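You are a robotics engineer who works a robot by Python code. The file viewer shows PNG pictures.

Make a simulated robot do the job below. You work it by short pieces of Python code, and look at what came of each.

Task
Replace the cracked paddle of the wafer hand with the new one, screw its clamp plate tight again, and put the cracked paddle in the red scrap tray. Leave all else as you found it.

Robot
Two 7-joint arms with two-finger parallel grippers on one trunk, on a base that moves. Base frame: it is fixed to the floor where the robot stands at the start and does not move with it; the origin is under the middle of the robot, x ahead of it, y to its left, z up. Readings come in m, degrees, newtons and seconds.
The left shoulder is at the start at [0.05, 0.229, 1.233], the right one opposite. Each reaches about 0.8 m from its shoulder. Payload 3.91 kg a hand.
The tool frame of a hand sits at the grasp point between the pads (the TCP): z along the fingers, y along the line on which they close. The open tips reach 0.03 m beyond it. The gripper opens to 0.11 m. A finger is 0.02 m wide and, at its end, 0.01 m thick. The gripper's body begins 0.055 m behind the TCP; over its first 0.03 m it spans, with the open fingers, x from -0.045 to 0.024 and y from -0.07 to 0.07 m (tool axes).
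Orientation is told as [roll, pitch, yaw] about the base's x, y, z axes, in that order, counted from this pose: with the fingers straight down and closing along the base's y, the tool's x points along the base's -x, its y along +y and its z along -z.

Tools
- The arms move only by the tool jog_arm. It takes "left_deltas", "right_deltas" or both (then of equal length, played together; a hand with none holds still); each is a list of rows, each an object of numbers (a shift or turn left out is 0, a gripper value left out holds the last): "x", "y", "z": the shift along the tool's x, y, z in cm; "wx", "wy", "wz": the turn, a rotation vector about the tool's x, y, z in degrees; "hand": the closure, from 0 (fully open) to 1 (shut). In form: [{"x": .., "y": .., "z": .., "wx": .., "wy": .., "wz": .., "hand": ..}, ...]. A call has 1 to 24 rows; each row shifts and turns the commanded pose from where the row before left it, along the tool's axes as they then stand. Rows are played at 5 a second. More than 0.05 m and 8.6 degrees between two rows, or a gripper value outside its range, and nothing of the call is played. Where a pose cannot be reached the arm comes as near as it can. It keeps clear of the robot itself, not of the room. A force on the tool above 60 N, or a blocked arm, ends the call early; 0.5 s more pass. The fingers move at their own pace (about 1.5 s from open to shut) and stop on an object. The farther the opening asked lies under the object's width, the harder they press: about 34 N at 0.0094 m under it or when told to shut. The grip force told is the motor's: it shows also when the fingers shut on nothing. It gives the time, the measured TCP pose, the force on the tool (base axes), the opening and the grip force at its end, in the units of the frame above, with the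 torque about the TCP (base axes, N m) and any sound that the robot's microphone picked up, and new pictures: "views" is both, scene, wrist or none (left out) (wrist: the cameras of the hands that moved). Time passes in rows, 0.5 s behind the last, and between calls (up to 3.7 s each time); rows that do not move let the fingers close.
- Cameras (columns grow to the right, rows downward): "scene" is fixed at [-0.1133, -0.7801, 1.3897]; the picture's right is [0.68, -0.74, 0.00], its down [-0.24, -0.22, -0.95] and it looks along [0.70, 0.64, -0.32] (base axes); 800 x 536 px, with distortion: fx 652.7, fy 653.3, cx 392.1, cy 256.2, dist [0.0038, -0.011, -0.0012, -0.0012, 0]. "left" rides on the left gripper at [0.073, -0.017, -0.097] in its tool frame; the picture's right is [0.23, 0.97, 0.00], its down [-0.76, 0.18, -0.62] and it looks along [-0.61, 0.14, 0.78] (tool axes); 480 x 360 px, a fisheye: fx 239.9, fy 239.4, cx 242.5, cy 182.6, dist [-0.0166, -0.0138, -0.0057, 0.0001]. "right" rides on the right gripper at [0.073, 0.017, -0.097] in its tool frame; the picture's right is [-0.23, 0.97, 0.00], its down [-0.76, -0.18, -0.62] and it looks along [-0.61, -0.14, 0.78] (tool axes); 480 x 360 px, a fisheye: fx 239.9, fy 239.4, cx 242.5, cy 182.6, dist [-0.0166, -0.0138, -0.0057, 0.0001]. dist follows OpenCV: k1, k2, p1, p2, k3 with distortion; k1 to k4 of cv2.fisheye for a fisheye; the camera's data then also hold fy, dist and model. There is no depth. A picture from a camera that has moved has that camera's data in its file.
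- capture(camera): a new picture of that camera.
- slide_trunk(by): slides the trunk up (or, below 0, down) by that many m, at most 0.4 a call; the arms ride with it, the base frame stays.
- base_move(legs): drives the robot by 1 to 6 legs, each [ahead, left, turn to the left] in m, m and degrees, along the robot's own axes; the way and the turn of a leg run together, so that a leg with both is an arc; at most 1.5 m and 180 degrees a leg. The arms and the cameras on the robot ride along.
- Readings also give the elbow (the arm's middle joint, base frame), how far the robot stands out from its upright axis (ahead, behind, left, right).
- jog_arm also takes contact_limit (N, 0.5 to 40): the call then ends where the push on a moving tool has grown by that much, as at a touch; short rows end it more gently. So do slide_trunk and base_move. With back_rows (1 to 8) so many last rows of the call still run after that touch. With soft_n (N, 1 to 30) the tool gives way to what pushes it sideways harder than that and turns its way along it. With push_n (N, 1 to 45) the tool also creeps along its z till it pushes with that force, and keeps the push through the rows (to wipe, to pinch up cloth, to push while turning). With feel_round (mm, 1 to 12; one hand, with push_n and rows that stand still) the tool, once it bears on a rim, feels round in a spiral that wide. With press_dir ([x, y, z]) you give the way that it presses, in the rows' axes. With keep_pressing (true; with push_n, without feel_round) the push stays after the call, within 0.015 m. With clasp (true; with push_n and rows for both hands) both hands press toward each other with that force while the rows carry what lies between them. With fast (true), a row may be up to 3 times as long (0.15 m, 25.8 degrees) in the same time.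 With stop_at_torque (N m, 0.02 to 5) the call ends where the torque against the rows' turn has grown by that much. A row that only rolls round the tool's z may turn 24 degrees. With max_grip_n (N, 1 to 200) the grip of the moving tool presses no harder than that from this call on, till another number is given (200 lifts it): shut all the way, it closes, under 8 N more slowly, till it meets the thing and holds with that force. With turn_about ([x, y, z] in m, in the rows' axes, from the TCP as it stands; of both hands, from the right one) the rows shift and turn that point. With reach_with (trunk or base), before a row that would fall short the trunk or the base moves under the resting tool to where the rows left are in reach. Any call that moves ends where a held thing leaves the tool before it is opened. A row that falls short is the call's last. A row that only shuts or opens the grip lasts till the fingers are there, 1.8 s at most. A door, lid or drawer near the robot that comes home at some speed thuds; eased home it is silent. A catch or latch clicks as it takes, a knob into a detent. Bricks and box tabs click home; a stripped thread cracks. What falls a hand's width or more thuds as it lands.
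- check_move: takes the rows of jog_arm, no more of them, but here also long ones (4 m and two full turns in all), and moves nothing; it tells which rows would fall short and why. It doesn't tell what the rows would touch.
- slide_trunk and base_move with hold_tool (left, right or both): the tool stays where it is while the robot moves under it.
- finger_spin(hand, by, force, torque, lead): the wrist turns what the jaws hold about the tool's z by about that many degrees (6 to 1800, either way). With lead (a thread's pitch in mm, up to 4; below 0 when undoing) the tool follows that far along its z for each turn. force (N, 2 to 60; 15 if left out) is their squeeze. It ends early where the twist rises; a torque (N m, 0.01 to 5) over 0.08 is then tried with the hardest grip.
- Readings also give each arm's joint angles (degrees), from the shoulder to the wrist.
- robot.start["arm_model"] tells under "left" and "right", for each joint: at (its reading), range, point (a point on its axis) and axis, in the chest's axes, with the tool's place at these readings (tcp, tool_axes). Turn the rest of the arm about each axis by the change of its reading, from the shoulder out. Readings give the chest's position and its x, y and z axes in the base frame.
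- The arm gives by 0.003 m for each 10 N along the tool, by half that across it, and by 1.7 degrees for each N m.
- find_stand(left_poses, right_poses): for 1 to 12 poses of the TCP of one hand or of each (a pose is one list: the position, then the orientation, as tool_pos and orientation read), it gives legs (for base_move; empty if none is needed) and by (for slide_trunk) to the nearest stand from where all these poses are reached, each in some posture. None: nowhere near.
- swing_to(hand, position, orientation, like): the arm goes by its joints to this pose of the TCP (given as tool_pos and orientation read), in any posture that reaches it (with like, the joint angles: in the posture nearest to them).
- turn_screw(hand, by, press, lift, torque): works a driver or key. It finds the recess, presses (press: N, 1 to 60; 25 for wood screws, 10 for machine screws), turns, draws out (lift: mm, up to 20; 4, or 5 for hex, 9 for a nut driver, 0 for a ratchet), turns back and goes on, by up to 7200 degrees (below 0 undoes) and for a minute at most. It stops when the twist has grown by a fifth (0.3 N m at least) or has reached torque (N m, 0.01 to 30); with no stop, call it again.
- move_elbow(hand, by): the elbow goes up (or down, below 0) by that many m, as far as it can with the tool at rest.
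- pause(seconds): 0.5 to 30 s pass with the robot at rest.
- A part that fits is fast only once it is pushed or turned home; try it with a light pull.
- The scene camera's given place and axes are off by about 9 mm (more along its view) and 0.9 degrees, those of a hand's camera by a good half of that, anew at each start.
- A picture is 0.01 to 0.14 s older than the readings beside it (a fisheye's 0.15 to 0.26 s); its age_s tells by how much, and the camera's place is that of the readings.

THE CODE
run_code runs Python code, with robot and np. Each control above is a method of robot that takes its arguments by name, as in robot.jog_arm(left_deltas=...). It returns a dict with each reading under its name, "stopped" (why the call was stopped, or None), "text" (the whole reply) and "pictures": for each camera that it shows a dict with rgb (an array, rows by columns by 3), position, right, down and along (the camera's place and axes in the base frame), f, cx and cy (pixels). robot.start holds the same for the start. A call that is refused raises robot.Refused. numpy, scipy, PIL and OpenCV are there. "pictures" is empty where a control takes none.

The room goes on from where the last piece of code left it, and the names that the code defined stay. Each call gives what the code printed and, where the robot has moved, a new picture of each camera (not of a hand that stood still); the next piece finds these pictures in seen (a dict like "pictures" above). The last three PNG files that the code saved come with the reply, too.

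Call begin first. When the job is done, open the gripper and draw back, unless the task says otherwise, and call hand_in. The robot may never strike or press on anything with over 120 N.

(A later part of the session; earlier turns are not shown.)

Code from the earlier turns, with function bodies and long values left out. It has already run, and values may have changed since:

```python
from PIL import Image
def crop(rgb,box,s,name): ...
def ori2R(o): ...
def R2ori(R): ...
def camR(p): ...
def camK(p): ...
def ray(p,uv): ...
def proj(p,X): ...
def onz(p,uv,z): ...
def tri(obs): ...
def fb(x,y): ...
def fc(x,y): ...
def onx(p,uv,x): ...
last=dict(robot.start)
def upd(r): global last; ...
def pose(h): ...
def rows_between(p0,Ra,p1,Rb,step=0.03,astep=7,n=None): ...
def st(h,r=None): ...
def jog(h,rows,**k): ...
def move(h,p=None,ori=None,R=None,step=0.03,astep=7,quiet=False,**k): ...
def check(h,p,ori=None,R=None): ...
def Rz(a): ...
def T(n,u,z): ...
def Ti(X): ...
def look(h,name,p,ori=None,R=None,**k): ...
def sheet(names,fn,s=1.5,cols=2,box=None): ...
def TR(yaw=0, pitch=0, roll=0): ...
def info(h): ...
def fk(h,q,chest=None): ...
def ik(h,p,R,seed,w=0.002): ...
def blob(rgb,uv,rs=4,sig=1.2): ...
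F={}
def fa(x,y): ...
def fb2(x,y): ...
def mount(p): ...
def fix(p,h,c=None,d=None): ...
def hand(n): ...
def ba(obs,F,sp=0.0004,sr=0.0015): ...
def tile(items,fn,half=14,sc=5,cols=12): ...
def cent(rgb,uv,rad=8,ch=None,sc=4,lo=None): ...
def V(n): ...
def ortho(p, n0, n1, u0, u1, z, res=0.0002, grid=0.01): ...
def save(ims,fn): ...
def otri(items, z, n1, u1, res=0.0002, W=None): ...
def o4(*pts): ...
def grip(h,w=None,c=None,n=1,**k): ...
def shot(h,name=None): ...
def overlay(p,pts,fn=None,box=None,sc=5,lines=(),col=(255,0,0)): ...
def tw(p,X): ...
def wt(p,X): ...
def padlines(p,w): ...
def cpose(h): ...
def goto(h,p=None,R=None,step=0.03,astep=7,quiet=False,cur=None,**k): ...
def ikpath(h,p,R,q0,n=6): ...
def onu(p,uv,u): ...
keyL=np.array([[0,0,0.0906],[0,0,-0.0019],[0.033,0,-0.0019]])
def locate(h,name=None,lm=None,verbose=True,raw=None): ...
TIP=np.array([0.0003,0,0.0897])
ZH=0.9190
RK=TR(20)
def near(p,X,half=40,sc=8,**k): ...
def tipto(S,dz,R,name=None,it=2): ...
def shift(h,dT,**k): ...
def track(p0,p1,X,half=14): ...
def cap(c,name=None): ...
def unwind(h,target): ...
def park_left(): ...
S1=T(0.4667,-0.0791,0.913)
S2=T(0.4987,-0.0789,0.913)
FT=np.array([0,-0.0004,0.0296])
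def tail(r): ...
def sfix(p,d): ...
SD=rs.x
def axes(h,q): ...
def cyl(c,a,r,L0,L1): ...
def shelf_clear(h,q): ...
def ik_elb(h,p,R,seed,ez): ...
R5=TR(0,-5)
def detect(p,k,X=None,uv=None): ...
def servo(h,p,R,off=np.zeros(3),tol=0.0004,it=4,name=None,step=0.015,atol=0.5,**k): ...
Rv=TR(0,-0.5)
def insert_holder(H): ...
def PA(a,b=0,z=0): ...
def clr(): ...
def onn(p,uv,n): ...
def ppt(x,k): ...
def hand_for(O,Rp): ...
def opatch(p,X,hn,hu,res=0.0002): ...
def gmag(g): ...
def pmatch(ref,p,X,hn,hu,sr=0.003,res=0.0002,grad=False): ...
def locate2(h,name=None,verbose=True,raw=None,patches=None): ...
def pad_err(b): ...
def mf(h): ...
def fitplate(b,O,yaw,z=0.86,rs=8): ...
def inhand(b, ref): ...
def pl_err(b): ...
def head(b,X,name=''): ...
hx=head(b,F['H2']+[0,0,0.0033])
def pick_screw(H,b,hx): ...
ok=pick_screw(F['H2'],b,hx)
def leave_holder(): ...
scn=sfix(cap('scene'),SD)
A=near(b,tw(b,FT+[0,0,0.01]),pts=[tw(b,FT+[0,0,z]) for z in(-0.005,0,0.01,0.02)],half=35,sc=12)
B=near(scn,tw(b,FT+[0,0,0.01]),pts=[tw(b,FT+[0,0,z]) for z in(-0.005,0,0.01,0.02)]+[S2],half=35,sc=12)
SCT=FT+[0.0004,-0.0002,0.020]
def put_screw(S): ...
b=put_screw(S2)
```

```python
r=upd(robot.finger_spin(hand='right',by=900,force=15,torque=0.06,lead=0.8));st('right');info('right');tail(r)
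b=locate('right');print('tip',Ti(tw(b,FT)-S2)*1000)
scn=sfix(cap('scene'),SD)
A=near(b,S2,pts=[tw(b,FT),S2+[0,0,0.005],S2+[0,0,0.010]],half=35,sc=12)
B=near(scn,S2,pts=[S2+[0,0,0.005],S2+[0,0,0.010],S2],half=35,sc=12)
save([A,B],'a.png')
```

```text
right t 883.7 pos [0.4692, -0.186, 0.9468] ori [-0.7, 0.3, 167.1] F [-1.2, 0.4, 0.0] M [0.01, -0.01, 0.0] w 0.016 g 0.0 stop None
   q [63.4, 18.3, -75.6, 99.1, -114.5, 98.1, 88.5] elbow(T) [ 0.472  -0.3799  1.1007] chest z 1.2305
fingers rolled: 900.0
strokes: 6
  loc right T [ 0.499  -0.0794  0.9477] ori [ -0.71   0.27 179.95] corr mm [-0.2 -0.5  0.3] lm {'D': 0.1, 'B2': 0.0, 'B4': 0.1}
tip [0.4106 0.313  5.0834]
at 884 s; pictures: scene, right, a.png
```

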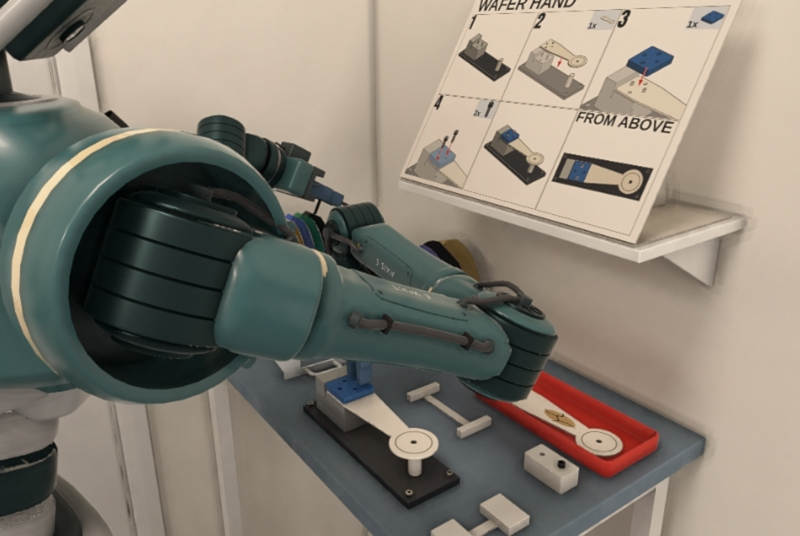

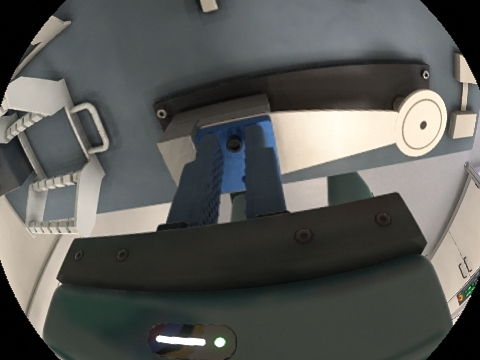

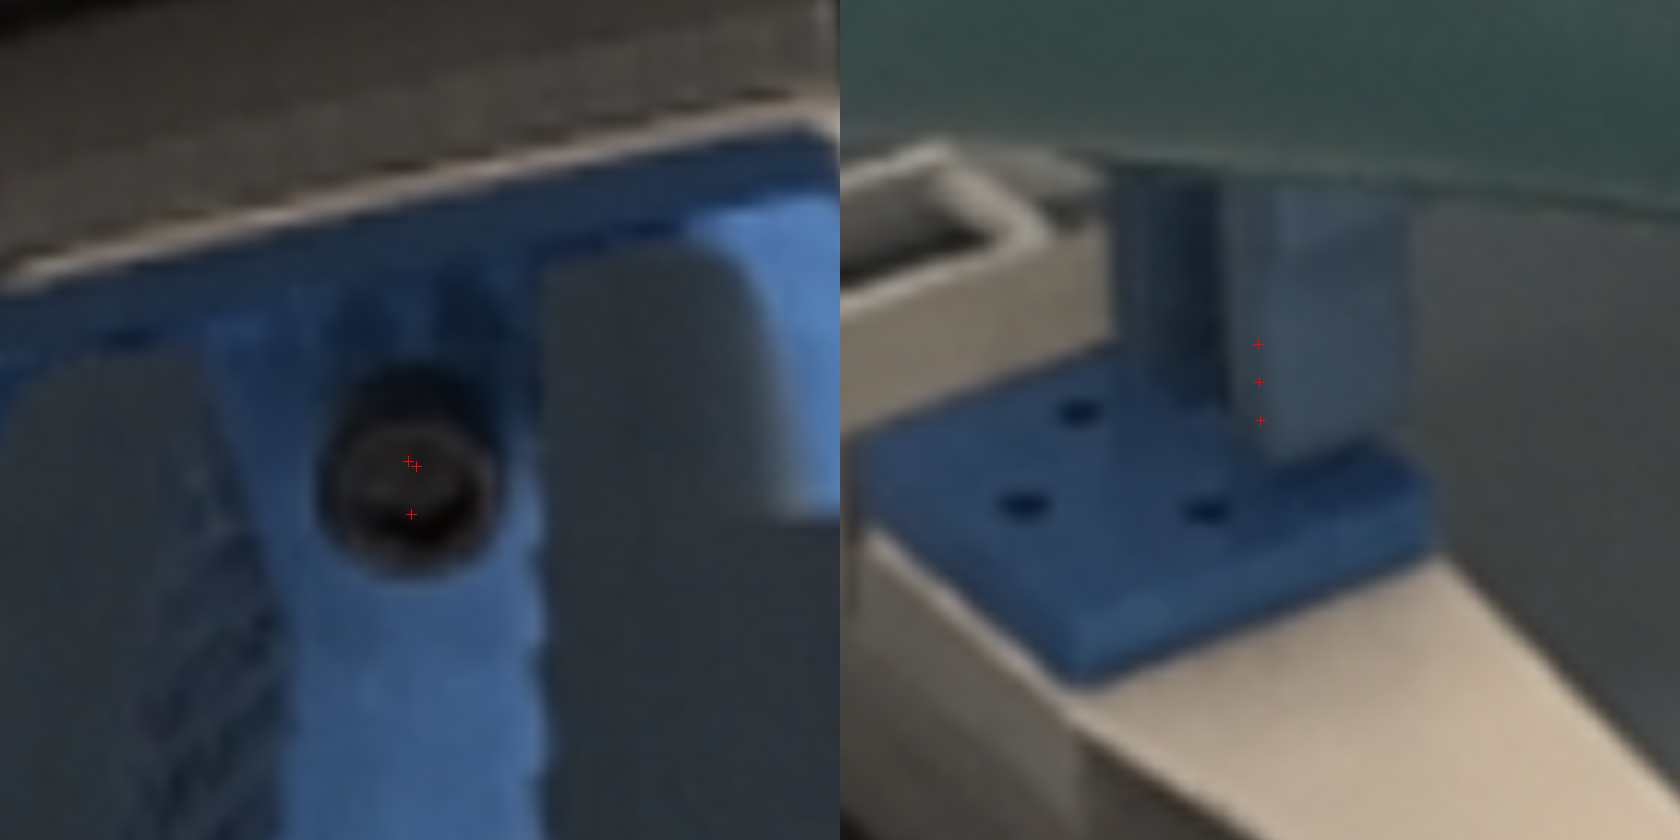

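```python
e=Ti(tw(b,FT)-S2)
goto('right',S2+[0,0,0.0039]-TR(180)@FT,TR(180),cur=(b['tcp'],b['R']),quiet=True)
r=upd(robot.finger_spin(hand='right',by=1260,force=15,torque=0.06,lead=0.8));st('right');info('right');tail(r)
b=locate('right');print('tip',Ti(tw(b,FT)-S2)*1000)
A=near(b,S2,pts=[tw(b,FT),S2+[0,0,0.005],S2+[0,0,0.010]],half=35,sc=12)
save(A,'a.png')
```

```text
right t 942.1 pos [0.4692, -0.1856, 0.9431] ori [-0.5, -0.8, -105.1] F [0.3, 0.1, 0.2] M [0.03, -0.01, -0.04] w 0.0154 g 0.1 stop the twist at the wrist rose to the torque asked for
   q [73.5, 18.7, -87.9, 97.3, -105.3, 89.5, 3.6] elbow(T) [ 0.4866 -0.377   1.1464] chest z 1.2305
fingers rolled: 843.0
strokes: 7
stopped: the twist at the wrist rose to the torque asked for
  loc right T [ 0.4991 -0.0785  0.9429] ori [ -0.55  -0.77 -92.37] corr mm [ 0.2 -0.4 -0.2] lm {'B3': 0.3, 'B4': 0.1, 'Q1': 0.2}
tip [-0.3244 -0.0008  0.2853]
at 943 s; pictures: scene, right, a.png
```

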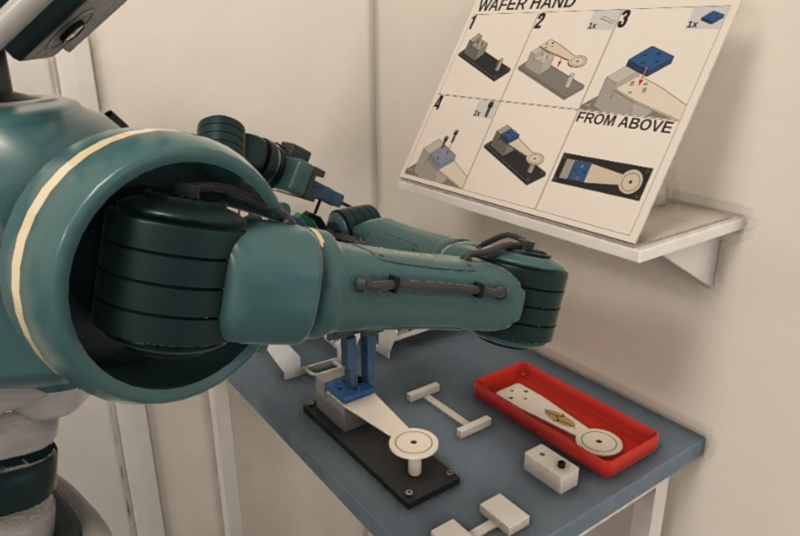

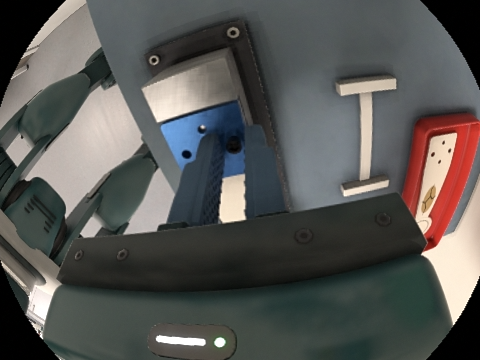

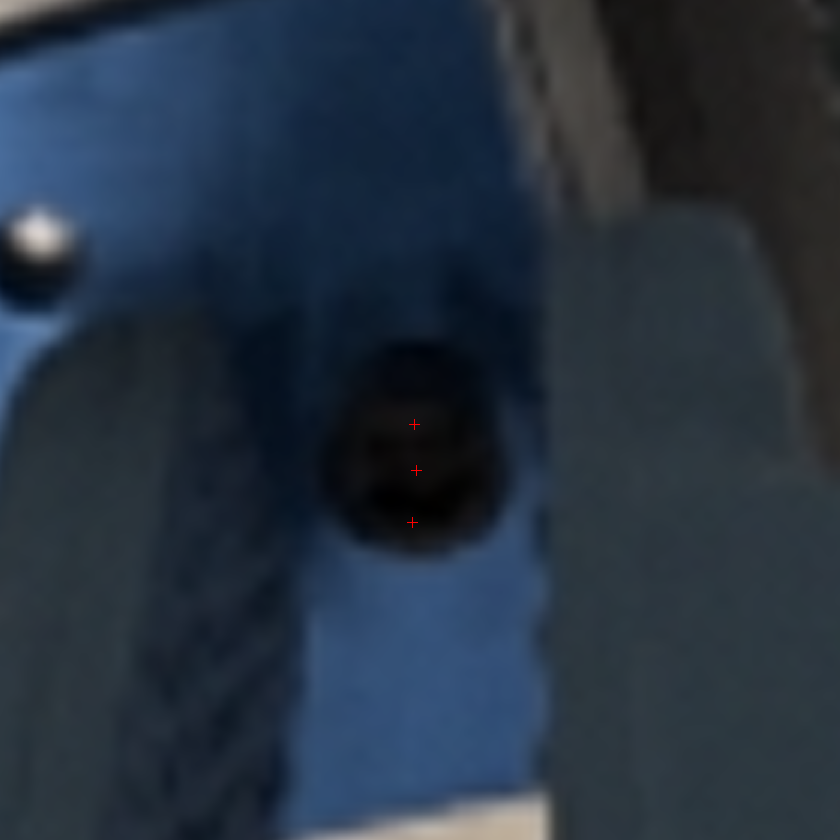

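```python
grip('right',0.019)
shift('right',(0,0,0.012),per=0.3);shift('right',(0,0,0.022))
move('right',T(0.53,-0.2,0.975),R=TR(-40))
move('right',T(0.565,-0.33,0.95),R=TR(0,-3));info('right')
move('right',F['H1']+T(-0.03,0,0.012)-TR(0,-2)@FT,R=TR(0,-2),step=0.015);clr()
b=locate('right',lm=['H2','B2'])
goto('right',F['H1']+T(0,0,0.011)-Rv@FT,Rv,step=0.008,cur=(b['tcp'],b['R']),contact_limit=3,quiet=True);clr()
b=locate('right',lm=['H2']);hx=head(b,F['H1']+[0,0,0.003]);print('head vs fingers',Ti(hx-tw(b,FT))*1000,'vs map',Ti(hx-F['H1'])*1000)
near(b,hx,fn='a.png',pts=[hx,tw(b,FT)],half=60,sc=7,lines=padlines(b,last['right_width']))
```

```text
right t 943.3 pos [0.4692, -0.1856, 0.9431] ori [-0.5, -0.8, -105.1] F [0.9, -0.1, -0.6] M [0.01, 0.02, -0.01] w 0.0195 g 0.0 stop None
right t 947.2 pos [0.4738, -0.3126, 0.9768] ori [0.0, 0.1, -52.3] F [0.3, -0.2, 0.3] M [0.05, 0.0, 0.0] w 0.0195 g 0.0 stop None
right t 948.8 pos [0.4785, -0.4459, 0.9494] ori [0.0, -2.8, -12.7] F [0.8, -0.7, -0.7] M [0.01, 0.04, -0.03] w 0.0195 g 0.2 stop None
   q [75.9, 61.8, -89.9, 111.1, -103.4, 79.8, -116.8] elbow(T) [ 0.4022 -0.5829  1.192 ] chest z 1.2305
right t 950.1 pos [0.5041, -0.461, 0.9157] ori [0.0, -2.3, -12.8] F [0.9, 0.1, -0.3] M [-0.04, 0.02, -0.01] w 0.0195 g 0.1 stop None
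   shelf clearance mm 28.5 FT z 0.8861
  loc right T [ 0.592  -0.3394  0.9153] ori [-0.04 -2.25 -0.17] corr mm [-0.6  0.5 -0.5] lm {'H2': 0.1}
   shelf clearance mm 9.8 FT z 0.8846
  loc right T [ 0.6238 -0.3395  0.9141] ori [ 0.27 -0.43 -0.26] corr mm [ 0.6 -0.3  0.3] lm {'H2': 0.0}
head vs fingers [ 1.0071  0.6992 -8.0189] vs map [ 0.8393 -0.0033  3.    ]
at 953 s; pictures: scene, right, a.png
```

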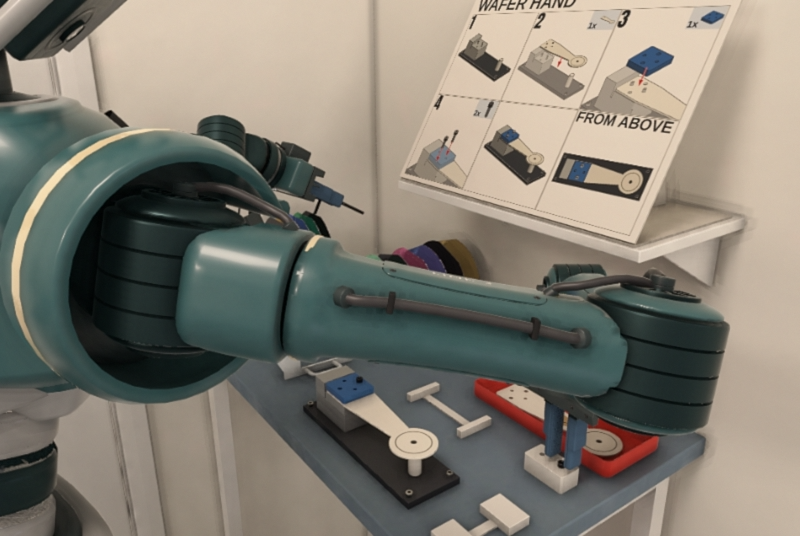

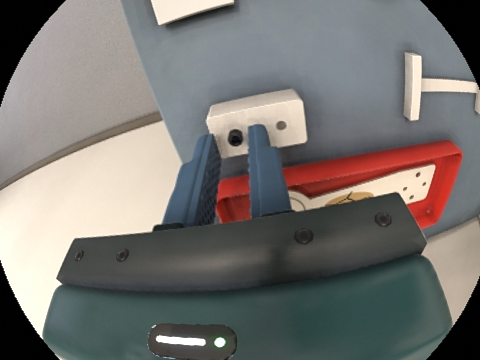

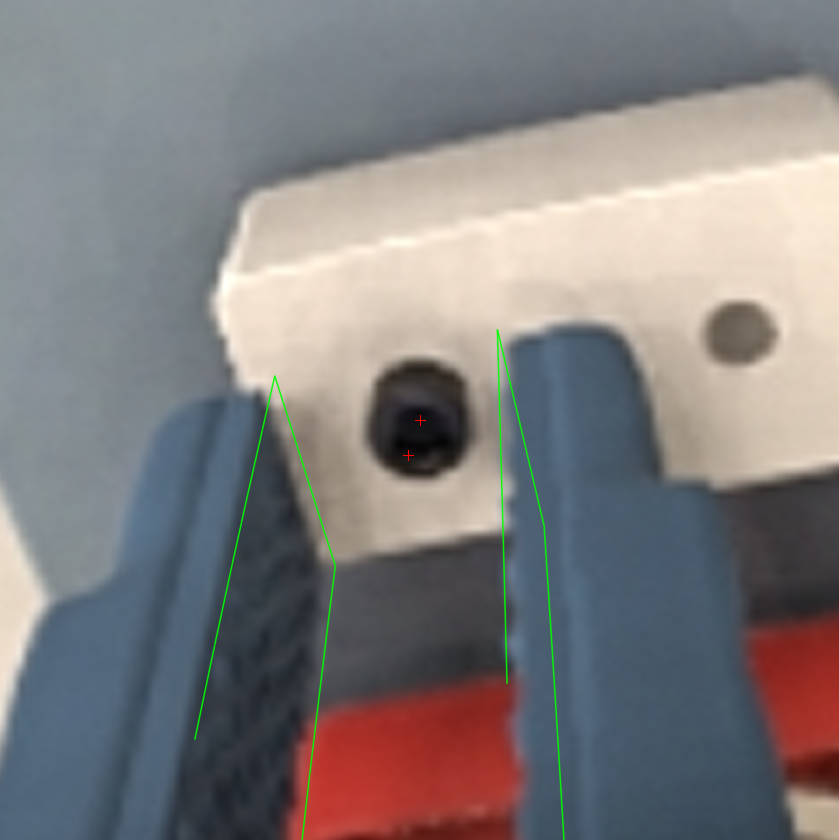

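```python
ok=pick_screw(F['H1'],b,hx);print(ok)
if ok and leave_holder():
    move('right',T(0.54,-0.18,0.985),R=TR(0))
    move('right',S1+[0,0,0.036]-TR(0)@FT,R=TR(0));info('right')
LM=['D','B1','B2','B3','B4','P1','P2']
b=locate('right','sc5');print(Ti(tw(b,FT)-S1)*1000)
scn=sfix(cap('scene'),SD)
A=near(b,tw(b,FT+[0,0,0.01]),pts=[tw(b,FT+[0,0,z]) for z in(-0.005,0,0.01,0.02)],half=35,sc=12)
B=near(scn,tw(b,FT+[0,0,0.01]),pts=[tw(b,FT+[0,0,z]) for z in(-0.005,0,0.01,0.02)]+[S1],half=35,sc=12)
save([A,B],'a.png')
```

```text
right t 956.5 pos [0.5358, -0.466, 0.905] ori [0.3, -0.3, -13.0] F [-0.4, -0.5, 0.1] M [-0.01, 0.03, 0.01] w 0.0195 g 0.1 stop stopped in row 9 (right hand): the force on the tool changed by as much as was asked; the commanded pose now lies on the row's line, as far along as the tool got
tip z 0.8744118362097218
head vs fingers [-0.2275 -0.9932  3.3   ]
right t 958.4 pos [0.534, -0.4678, 0.9039] ori [0.3, -0.4, -13.0] F [-0.8, -0.4, 0.0] M [-0.02, 0.02, 0.0] w 0.0135 g 0.0 stop None
right t 959.8 pos [0.534, -0.4679, 0.9039] ori [0.3, -0.4, -13.0] F [1.1, 0.0, -0.2] M [0.0, 0.03, -0.01] w 0.0086 g 22.7 stop None
right t 962.2 pos [0.5358, -0.4679, 0.9185] ori [0.3, -0.4, -13.0] F [0.9, 0.2, 0.3] M [0.0, 0.03, -0.02] w 0.0086 g 22.9 stop None
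   shelf clearance mm 6.1 FT z 0.8889
right t 963.8 pos [0.5302, -0.4662, 0.9197] ori [-0.3, -5.1, -12.7] F [0.5, 0.1, -1.1] M [0.05, 0.01, 0.0] w 0.0085 g 22.2 stop None
   shelf clearance mm 11.6 FT z 0.8901
right t 965.0 pos [0.5309, -0.4674, 0.9249] ori [-0.3, -5.1, -12.7] F [-0.4, -0.4, 0.4] M [-0.02, -0.01, 0.02] w 0.0085 g 22.6 stop None
   shelf clearance mm 7.8 FT z 0.8953
True
right t 966.1 pos [0.5284, -0.4657, 0.9278] ori [0.2, -7.8, -12.5] F [-0.4, -0.2, -0.4] M [-0.02, 0.05, 0.03] w 0.0085 g 22.5 stop None
   shelf clearance mm 17.2 FT z 0.8982
   shelf clearance mm 16.5 FT z 0.899
right t 969.5 pos [0.5091, -0.4626, 0.9296] ori [0.1, -7.8, -12.5] F [-0.4, -0.2, 0.4] M [-0.02, -0.02, 0.01] w 0.0085 g 22.5 stop None
right t 973.5 pos [0.4855, -0.2921, 0.9828] ori [-0.2, -0.4, -12.6] F [0.5, 0.6, -0.2] M [-0.03, -0.01, -0.02] w 0.0085 g 22.8 stop None
right t 974.9 pos [0.4386, -0.1803, 0.98] ori [0.0, 0.0, -12.7] F [-0.4, 0.4, 0.2] M [-0.02, 0.03, 0.02] w 0.0085 g 22.2 stop None
   q [79.7, 19.4, -89.9, 105.8, -100.3, 89.5, -81.0] elbow(T) [ 0.4941 -0.378   1.175 ] chest z 1.2282
  loc right T [ 0.4672 -0.0796  0.9788] ori [0.25 0.08 0.13] corr mm [ 0.2  1.2 -0.8] lm {'D': 0.1, 'B1': 0.2, 'B3': 0.2, 'B4': 0.2}
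[ 0.4693 -0.7612 36.2307]
at 975 s; pictures: scene, right, a.png
```

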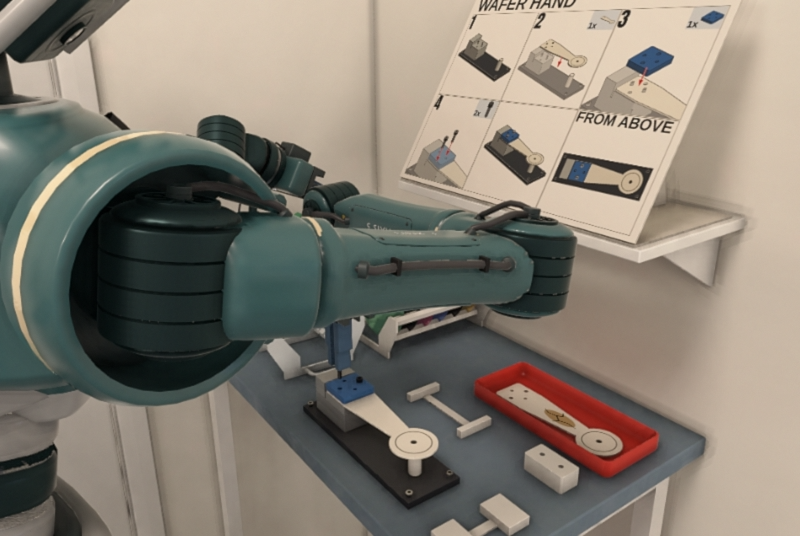

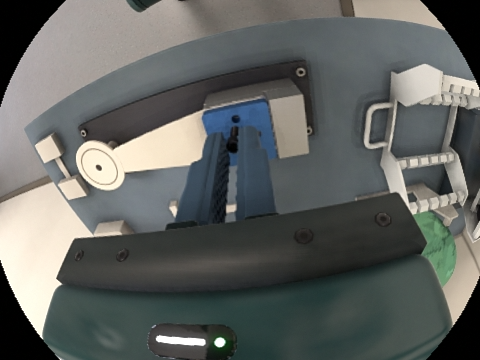

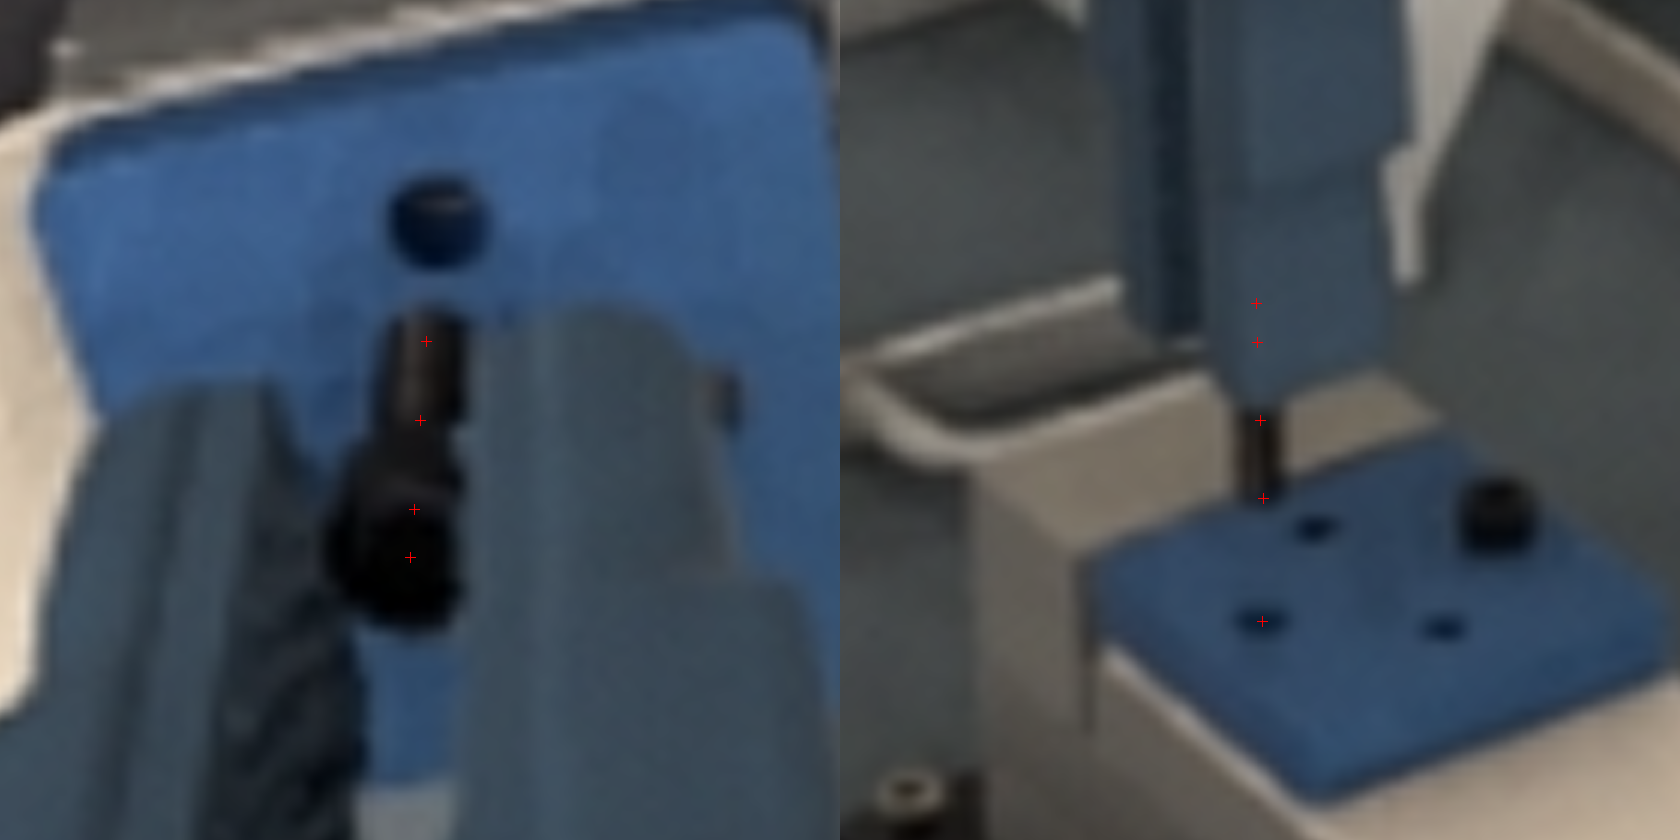

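```python
SCT=FT+[0.0001,-0.0001,0.0195]
b=put_screw(S1)
e=Ti(tw(b,SCT)-S1)
if e[2]<-0.012:
    r=upd(robot.finger_spin(hand='right',by=900,force=15,torque=0.06,lead=0.8));st('right');info('right');tail(r)
b=locate('right');print('tip',Ti(tw(b,FT)-S1)*1000)
A=near(b,S1,pts=[tw(b,FT),S1+[0,0,0.005],S1+[0,0,0.010]],half=35,sc=12)
save(A,'a.png')
```

```text
it 0 [ 0.35 -0.76 12.72] [0.25 0.08 0.13] ['D', 'B1', 'B3', 'B4']
   it 1 [-0.43 -0.95 -0.51] [0.13 0.01 0.1 ] ['D', 'B1', 'B3', 'B4']
   it 2 [-0.39 -0.96 -0.44] [0.13 0.   0.1 ] ['D', 'B1', 'B3', 'B4']
   it 3 [0.92 0.84 0.53] [0.1  0.01 0.1 ] ['D', 'B1', 'B3', 'B4']
right t 979.6 pos [0.4397, -0.179, 0.9667] ori [0.1, 0.0, -12.6] F [0.9, 0.4, -0.3] M [0.0, 0.0, 0.04] w 0.0085 g 22.4 stop None
  mean F (n,u,z) [ 0.13 -0.16  0.07] M [0.02, 0.05, -0.01]
tip [ 0.77 -0.38  2.41]
  mean F (n,u,z) [-0.    0.19  0.01] M [-0.03, -0.05, 0.01]
tip [-0.98 -0.31 -0.76]
  mean F (n,u,z) [ 0.22  0.04 -0.11] M [-0.01, 0.01, -0.03]
tip [ 0.84 -0.17 -3.17]
  mean F (n,u,z) [-0.05 -0.21 -0.05] M [-0.01, -0.01, -0.04]
tip [-0.45 -0.18 -6.38]
  mean F (n,u,z) [ 0.21  0.14 -0.19] M [0.02, 0.01, -0.04]
tip [-0.38 -0.32 -9.57]
  mean F (n,u,z) [-0.25  0.07  0.27] M [-0.04, 0.01, 0.01]
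tip [ -0.3   -0.39 -11.51]
  mean F (n,u,z) [0.36 0.17 0.09] M [-0.02, -0.01, 0.03]
tip [ -0.15  -0.55 -13.19]
stopped in row 7 (right hand): the force on the tool changed by as much as was asked; the commanded pose now lies on the row's line, as far along as the tool got
right t 1044.5 pos [0.4371, -0.1792, 0.9472] ori [-0.7, -1.0, 166.5] F [0.3, -0.4, 0.6] M [0.0, 0.0, 0.05] w 0.0153 g 0.0 stop None
   q [65.0, 18.9, -79.3, 104.3, -111.6, 96.7, 95.2] elbow(T) [ 0.4759 -0.3783  1.1032] chest z 1.2282
fingers rolled: 900.0
strokes: 6
  loc right T [ 0.4672 -0.0797  0.9467] ori [ -0.79  -0.97 179.24] corr mm [-0.5 -0.5 -0.3] lm {'D': 0.1, 'B2': 0.0, 'B4': 0.4, 'P1': 0.3, 'P2': 0.1}
tip [-0.0168  0.2371  4.0715]
at 1045 s; pictures: scene, right, a.png
```

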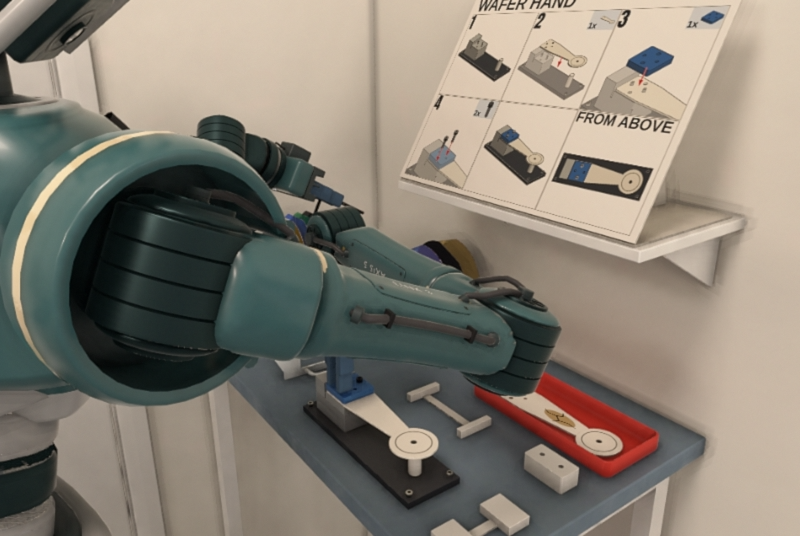

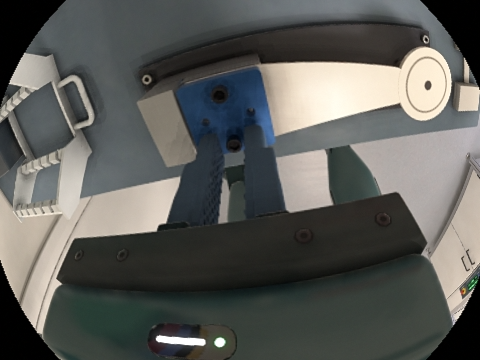

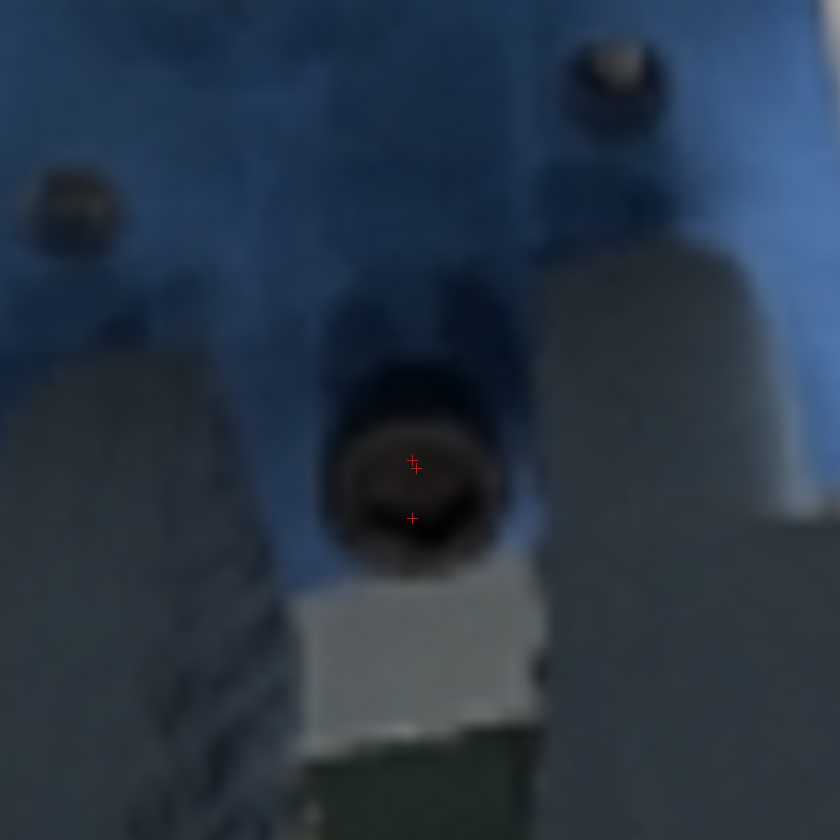

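```python
goto('right',S1+[0,0,0.0042]-TR(180)@FT,TR(180),cur=(b['tcp'],b['R']),quiet=True)
r=upd(robot.finger_spin(hand='right',by=1260,force=15,torque=0.06,lead=0.8));st('right');info('right');tail(r)
b=locate('right');print('tip',Ti(tw(b,FT)-S1)*1000)
A=near(b,S1,pts=[tw(b,FT),S1+[0,0,0.005],S1+[0,0,0.010]],half=35,sc=12)
save(A,'a.png')
```

```text
right t 1101.6 pos [0.4388, -0.1786, 0.9459] ori [0.5, -0.5, -116.8] F [0.2, 0.8, -0.2] M [0.01, 0.01, 0.02] w 0.015 g 0.0 stop the twist at the wrist rose to the torque asked for
   q [73.0, 18.7, -88.5, 104.1, -106.8, 90.6, 21.8] elbow(T) [ 0.4861 -0.3754  1.1405] chest z 1.2282
fingers rolled: 859.0
strokes: 7
stopped: the twist at the wrist rose to the torque asked for
  loc right T [ 0.4669 -0.0782  0.9459] ori [   0.56   -0.47 -104.09] corr mm [-0.5 -0.7  0.3] lm {'B3': 0.1, 'B4': 0.3, 'P2': 0.2}
tip [-0.0127  0.6537  3.2689]
at 1102 s; pictures: scene, right, a.png
```

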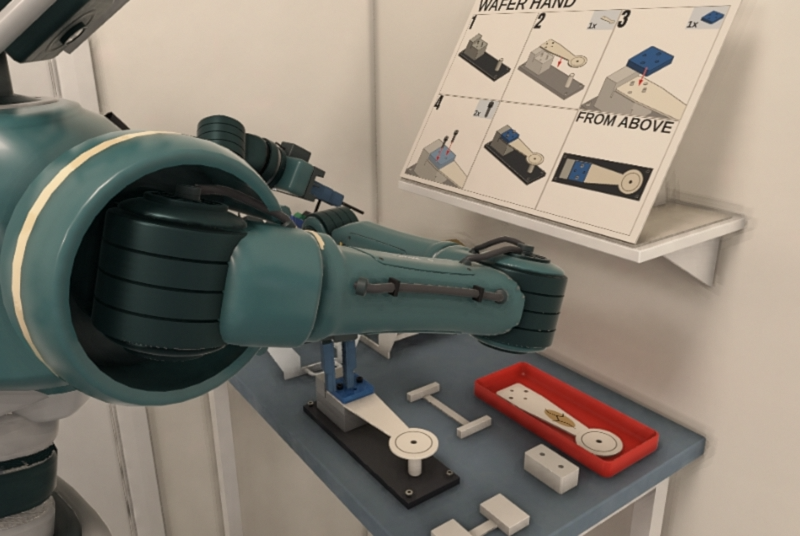

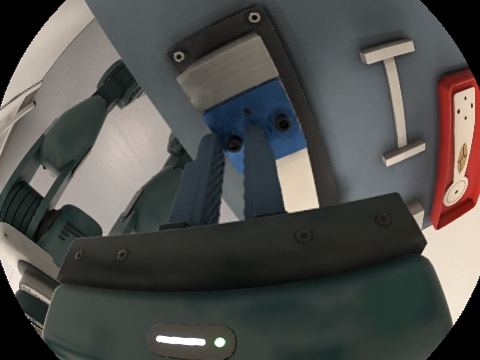

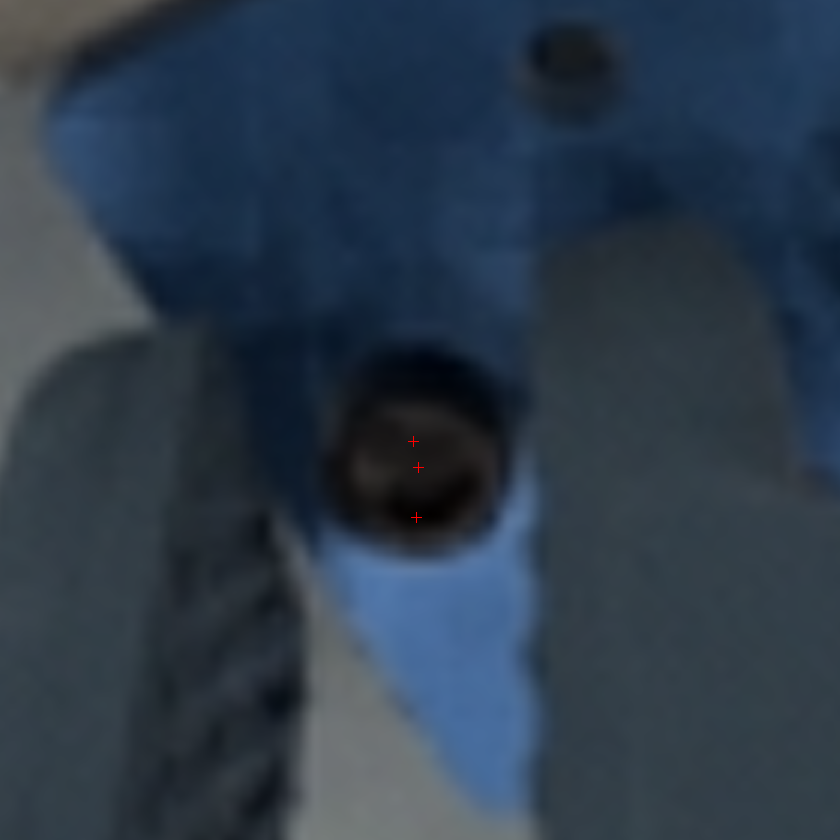

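```python
grip('right',0.022)
shift('right',(0,0,0.012),per=0.3);shift('right',(0,0,0.03))
move('right',T(0.48,-0.17,0.985),R=TR(-20))
grip('right',0.11)
move('right',T(0.447,-0.235,0.985),R=TR(68,-25));info('right')
move('left',T(0.535,0.02,1.15),R=TR(0,-60));info('left')
for p,R in[(T(0.535,-0.05,1.25),TR(-15,-80)),(T(0.53,-0.07,1.31),TR(-20,-100))]:
    c=check('left',p,R=R);print(c[:150])
    if 'every row' not in c: break
    move('left',p,R=R);info('left')
b=shot('left','board')
Image.fromarray(b['rgb'][::-1,::-1]).crop((60,120,440,360)).resize((1520,960),Image.LANCZOS).save('a.png')
```

```text
right t 1103.4 pos [0.4388, -0.1786, 0.9459] ori [0.5, -0.5, -116.8] F [-0.2, -0.5, -0.2] M [0.02, 0.05, 0.01] w 0.0216 g 0.1 stop None
right t 1108.4 pos [0.4307, -0.2699, 0.9833] ori [-0.2, -0.3, -32.6] F [-0.3, -0.2, -0.1] M [-0.01, 0.01, -0.02] w 0.0216 g 0.1 stop None
right t 1110.2 pos [0.4311, -0.2696, 0.9834] ori [-0.2, -0.3, -32.6] F [0.5, 0.1, -0.1] M [-0.04, -0.01, -0.03] w 0.1102 g 0.0 stop None
right t 1113.3 pos [0.3838, -0.3287, 0.985] ori [0.3, -25.3, 55.0] F [-0.2, 0.1, -0.7] M [-0.02, -0.01, -0.02] w 0.1102 g 0.1 stop None
   q [78.2, 68.4, -96.6, 140.1, -114.9, 58.1, -159.3] elbow(T) [ 0.3727 -0.6065  1.2031] chest z 1.2335
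left t 1114.3 pos [0.5249, -0.0977, 1.1501] ori [0.2, -60.1, -13.1] F [0.1, 0.6, -0.4] M [-0.01, 0.0, 0.0] w 0.0042 g 34.2 stop None
   q [60.9, 30.2, -58.3, 131.3, -158.3, 94.8, -119.5] elbow(T) [0.299  0.2791 1.1067] chest z 1.233
every row is in reach
left t 1115.8 pos [0.511, -0.1661, 1.2494] ori [-1.5, -80.2, -26.4] F [-1.5, -0.2, 0.1] M [-0.02, -0.01, -0.01] w 0.0042 g 34.1 stop None
   q [67.0, 24.9, -57.4, 132.2, -164.3, 80.6, -122.8] elbow(T) [0.3283 0.2586 1.1322] chest z 1.2333
left hand would fall short: row 5, 7, 8, 10, 12 (row 5: joint 5 at its end (1 is at the shoulder); short by 0.003 m and 1.0 degrees; another posture o
at 1116 s; pictures: scene, right, left, a.png
```

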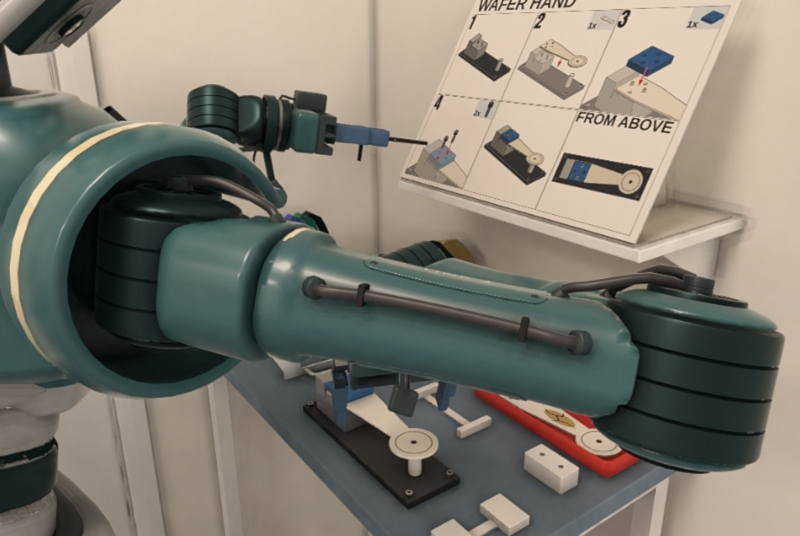

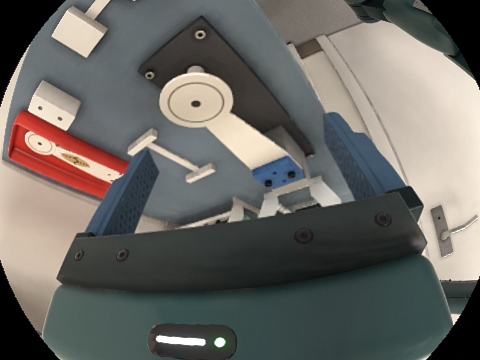

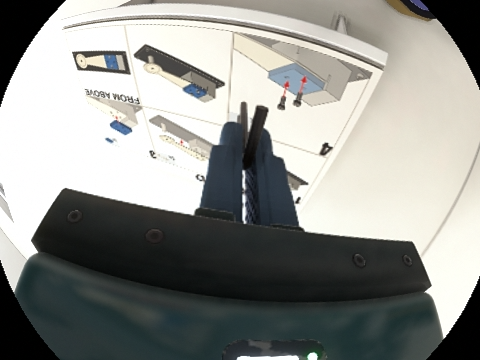

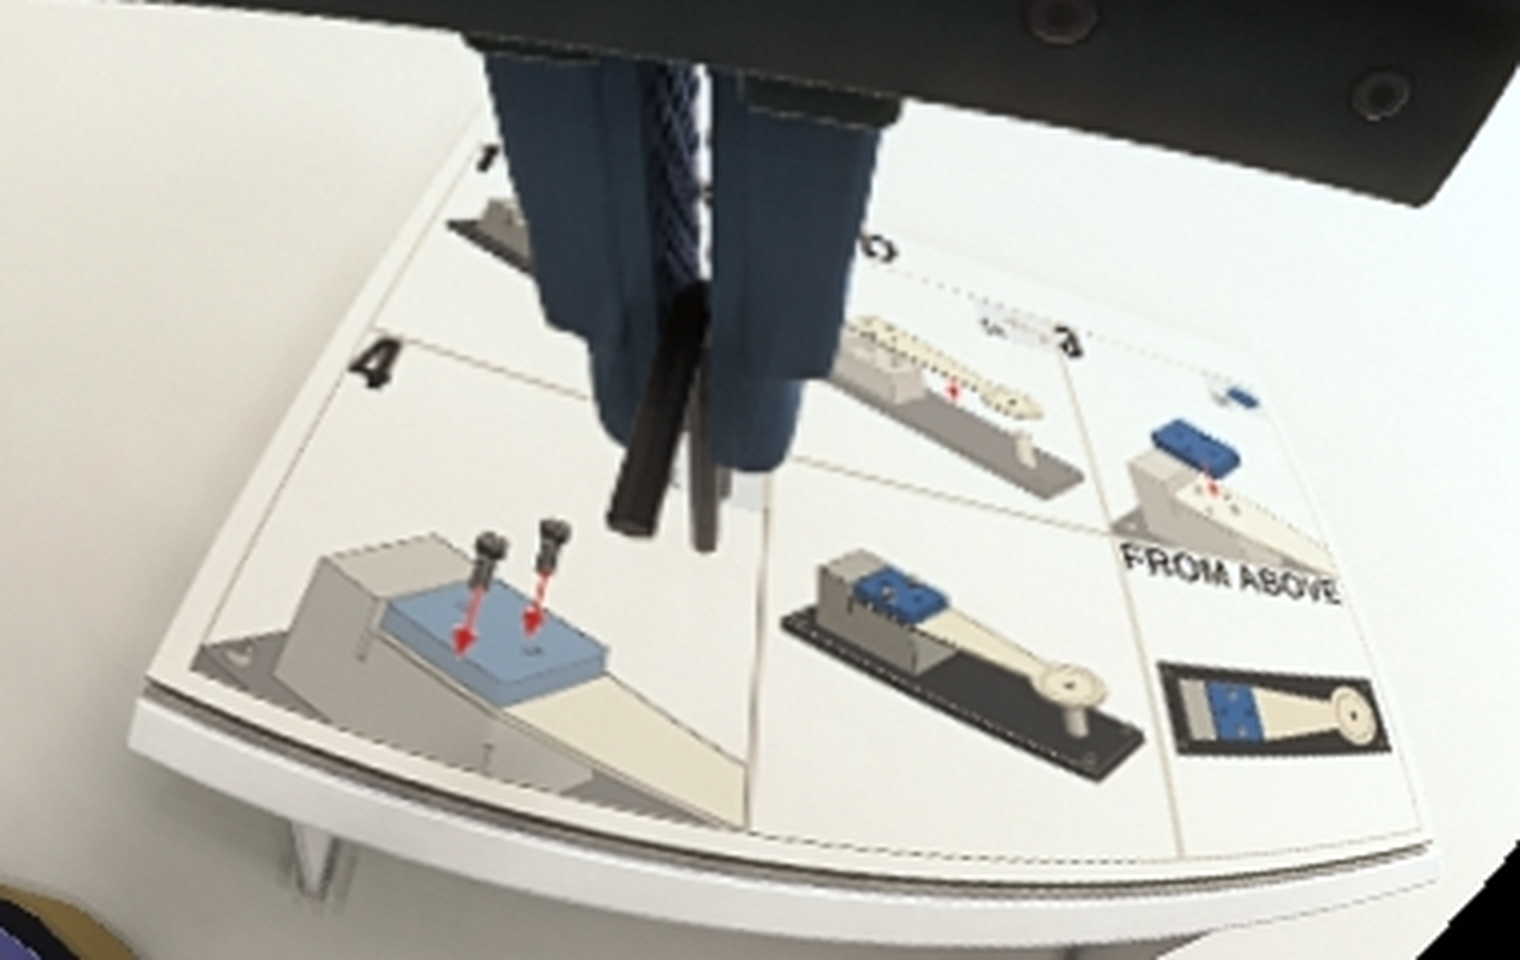

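```python
import inspect
print(info('left')); print(info('right'))
```

```text
   q [67.0, 24.9, -57.4, 132.2, -164.3, 80.7, -122.7] elbow(T) [0.3283 0.2586 1.1322] chest z 1.2333
None
   q [78.0, 68.4, -96.7, 140.0, -115.1, 58.1, -159.1] elbow(T) [ 0.3751 -0.6032  1.2021] chest z 1.2333
None
at 1116 s; pictures: none, as the robot has not moved
```

```python
r=move('left',T(0.50,-0.02,1.20),R=TR(-5,-65));info('left')
r=move('left',T(0.50,-0.03,1.14),R=TR(0,-30));info('left')
r=move('left',T(0.475,-0.07,1.07),R=TR(10,-5));info('left')
```

```text
left t 1117.5 pos [0.4839, -0.13, 1.1999] ori [0.9, -64.9, -18.5] F [0.4, -0.2, 0.1] M [-0.04, 0.0, -0.01] w 0.0042 g 33.7 stop None
   q [71.0, 26.7, -62.4, 137.0, -155.0, 99.6, -113.7] elbow(T) [0.3299 0.2648 1.1517] chest z 1.2365
left t 1119.2 pos [0.482, -0.139, 1.1412] ori [-0.4, -29.9, -12.2] F [0.3, 0.1, 0.5] M [0.01, 0.01, -0.03] w 0.0042 g 33.7 stop None
   q [87.0, 23.6, -72.2, 118.8, -114.5, 100.1, -103.6] elbow(T) [0.3495 0.2546 1.2225] chest z 1.2308
left t 1120.5 pos [0.4471, -0.1722, 1.0698] ori [0.2, -5.0, -2.6] F [-0.1, 0.0, -0.1] M [-0.01, -0.04, 0.01] w 0.0042 g 33.8 stop None
   q [85.2, 14.7, -80.5, 105.1, -97.4, 99.1, -93.5] elbow(T) [0.3739 0.2139 1.2106] chest z 1.2332
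at 1120 s; pictures: scene, left
```

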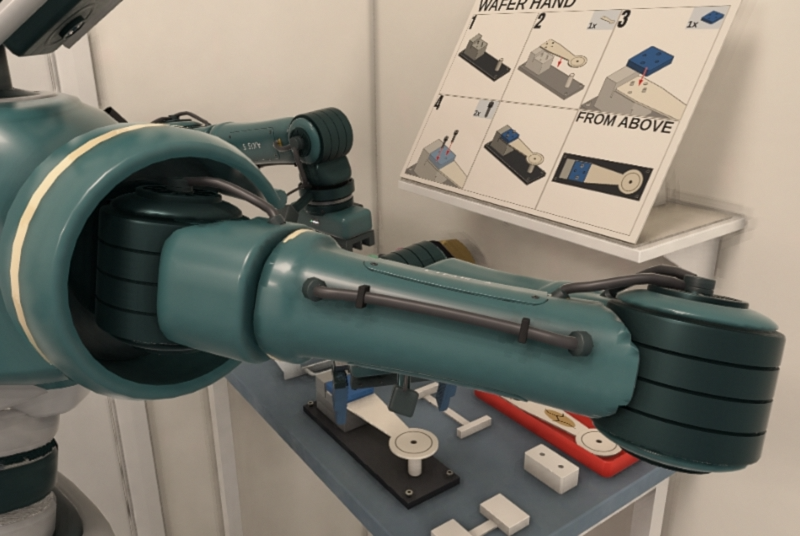

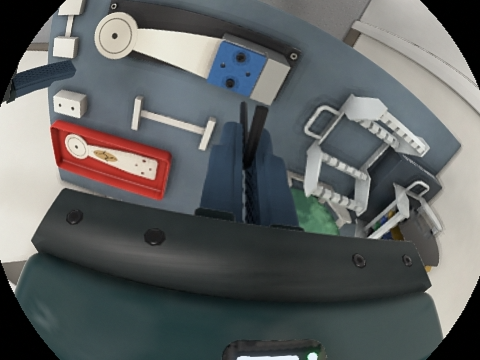

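```python
r=move('left',np.r_[S1[:2],ZH+0.025]-RK@TIP,R=RK,step=0.02); info('left')
b=tipto(S1,0.025,RK,'t1_25')
print(S1,S2,Ti(S1),Ti(S2),keyL)
```

```text
left t 1121.3 pos [0.4388, -0.1814, 1.0325] ori [0.2, -0.2, 7.1] F [0.0, 0.7, 0.3] M [0.02, 0.02, 0.0] w 0.0042 g 34.5 stop None
   q [80.9, 13.1, -82.4, 102.3, -97.7, 97.3, -84.8] elbow(T) [0.3713 0.2038 1.1883] chest z 1.2332
  loc left T [ 0.4671 -0.0783  1.0339] ori [-0.27  0.19 20.2 ] corr mm [-0.1 -0.   0.8] lm {'D': 0.1, 'B3': 0.1, 'P1': 0.0}
tip err mm (T) [-0.1  0.2 25.2]
left t 1123.1 pos [0.439, -0.178, 1.0338] ori [-0.2, 0.1, 7.6] F [-0.2, 0.4, 0.2] M [0.01, 0.01, 0.02] w 0.0042 g 34.3 stop None
[ 0.4379 -0.1798  0.913 ] [ 0.4692 -0.1866  0.913 ] [ 0.4667 -0.0791  0.913 ] [ 0.4987 -0.0789  0.913 ] [[ 0.      0.      0.0906]
 [ 0.      0.     -0.0019]
 [ 0.033   0.     -0.0019]]
at 1123 s; pictures: scene, left
```

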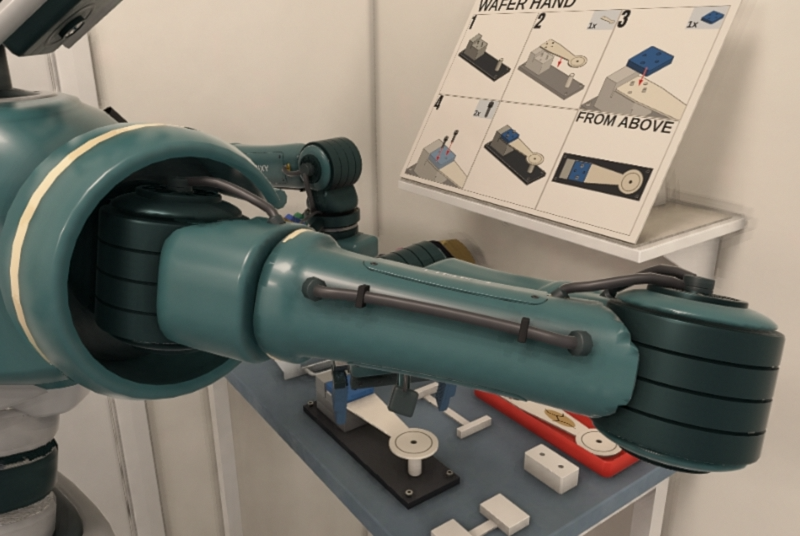

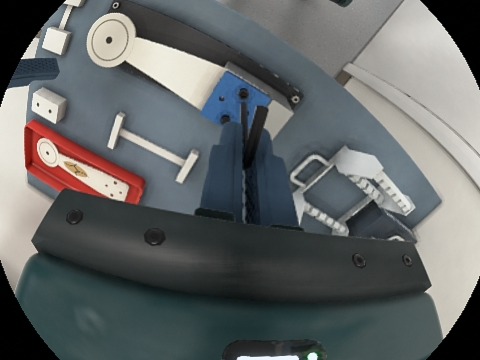

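```python
b=tipto(S1,0.006,RK,'t1_6')
H1=np.r_[S1[:2],ZH];H2=np.r_[S2[:2],ZH]
pr=shot('right','t1_6r')
save([near(b,H1,30,8,pts=[H1,H2,tw(b,TIP)]),near(pr,H1,30,8,pts=[H1,H2,tw(b,TIP)])],'a.png')
save([near(b,H1,30,8,pts=[]),near(pr,H1,30,8,pts=[])],'b.png')
```

```text
loc left T [ 0.4673 -0.0779  1.0153] ori [-0.21  0.26 20.12] corr mm [ 0.1 -0.2  0.3] lm {'D': 0.1, 'B3': 0.1, 'P1': 0.0}
tip err mm (T) [0.  0.6 6.6]
left t 1125.8 pos [0.4386, -0.178, 1.0139] ori [-0.1, 0.3, 7.5] F [0.0, 0.3, 0.5] M [-0.05, 0.0, -0.03] w 0.0042 g 34.6 stop None
at 1126 s; pictures: scene, left, a.png, b.png
```

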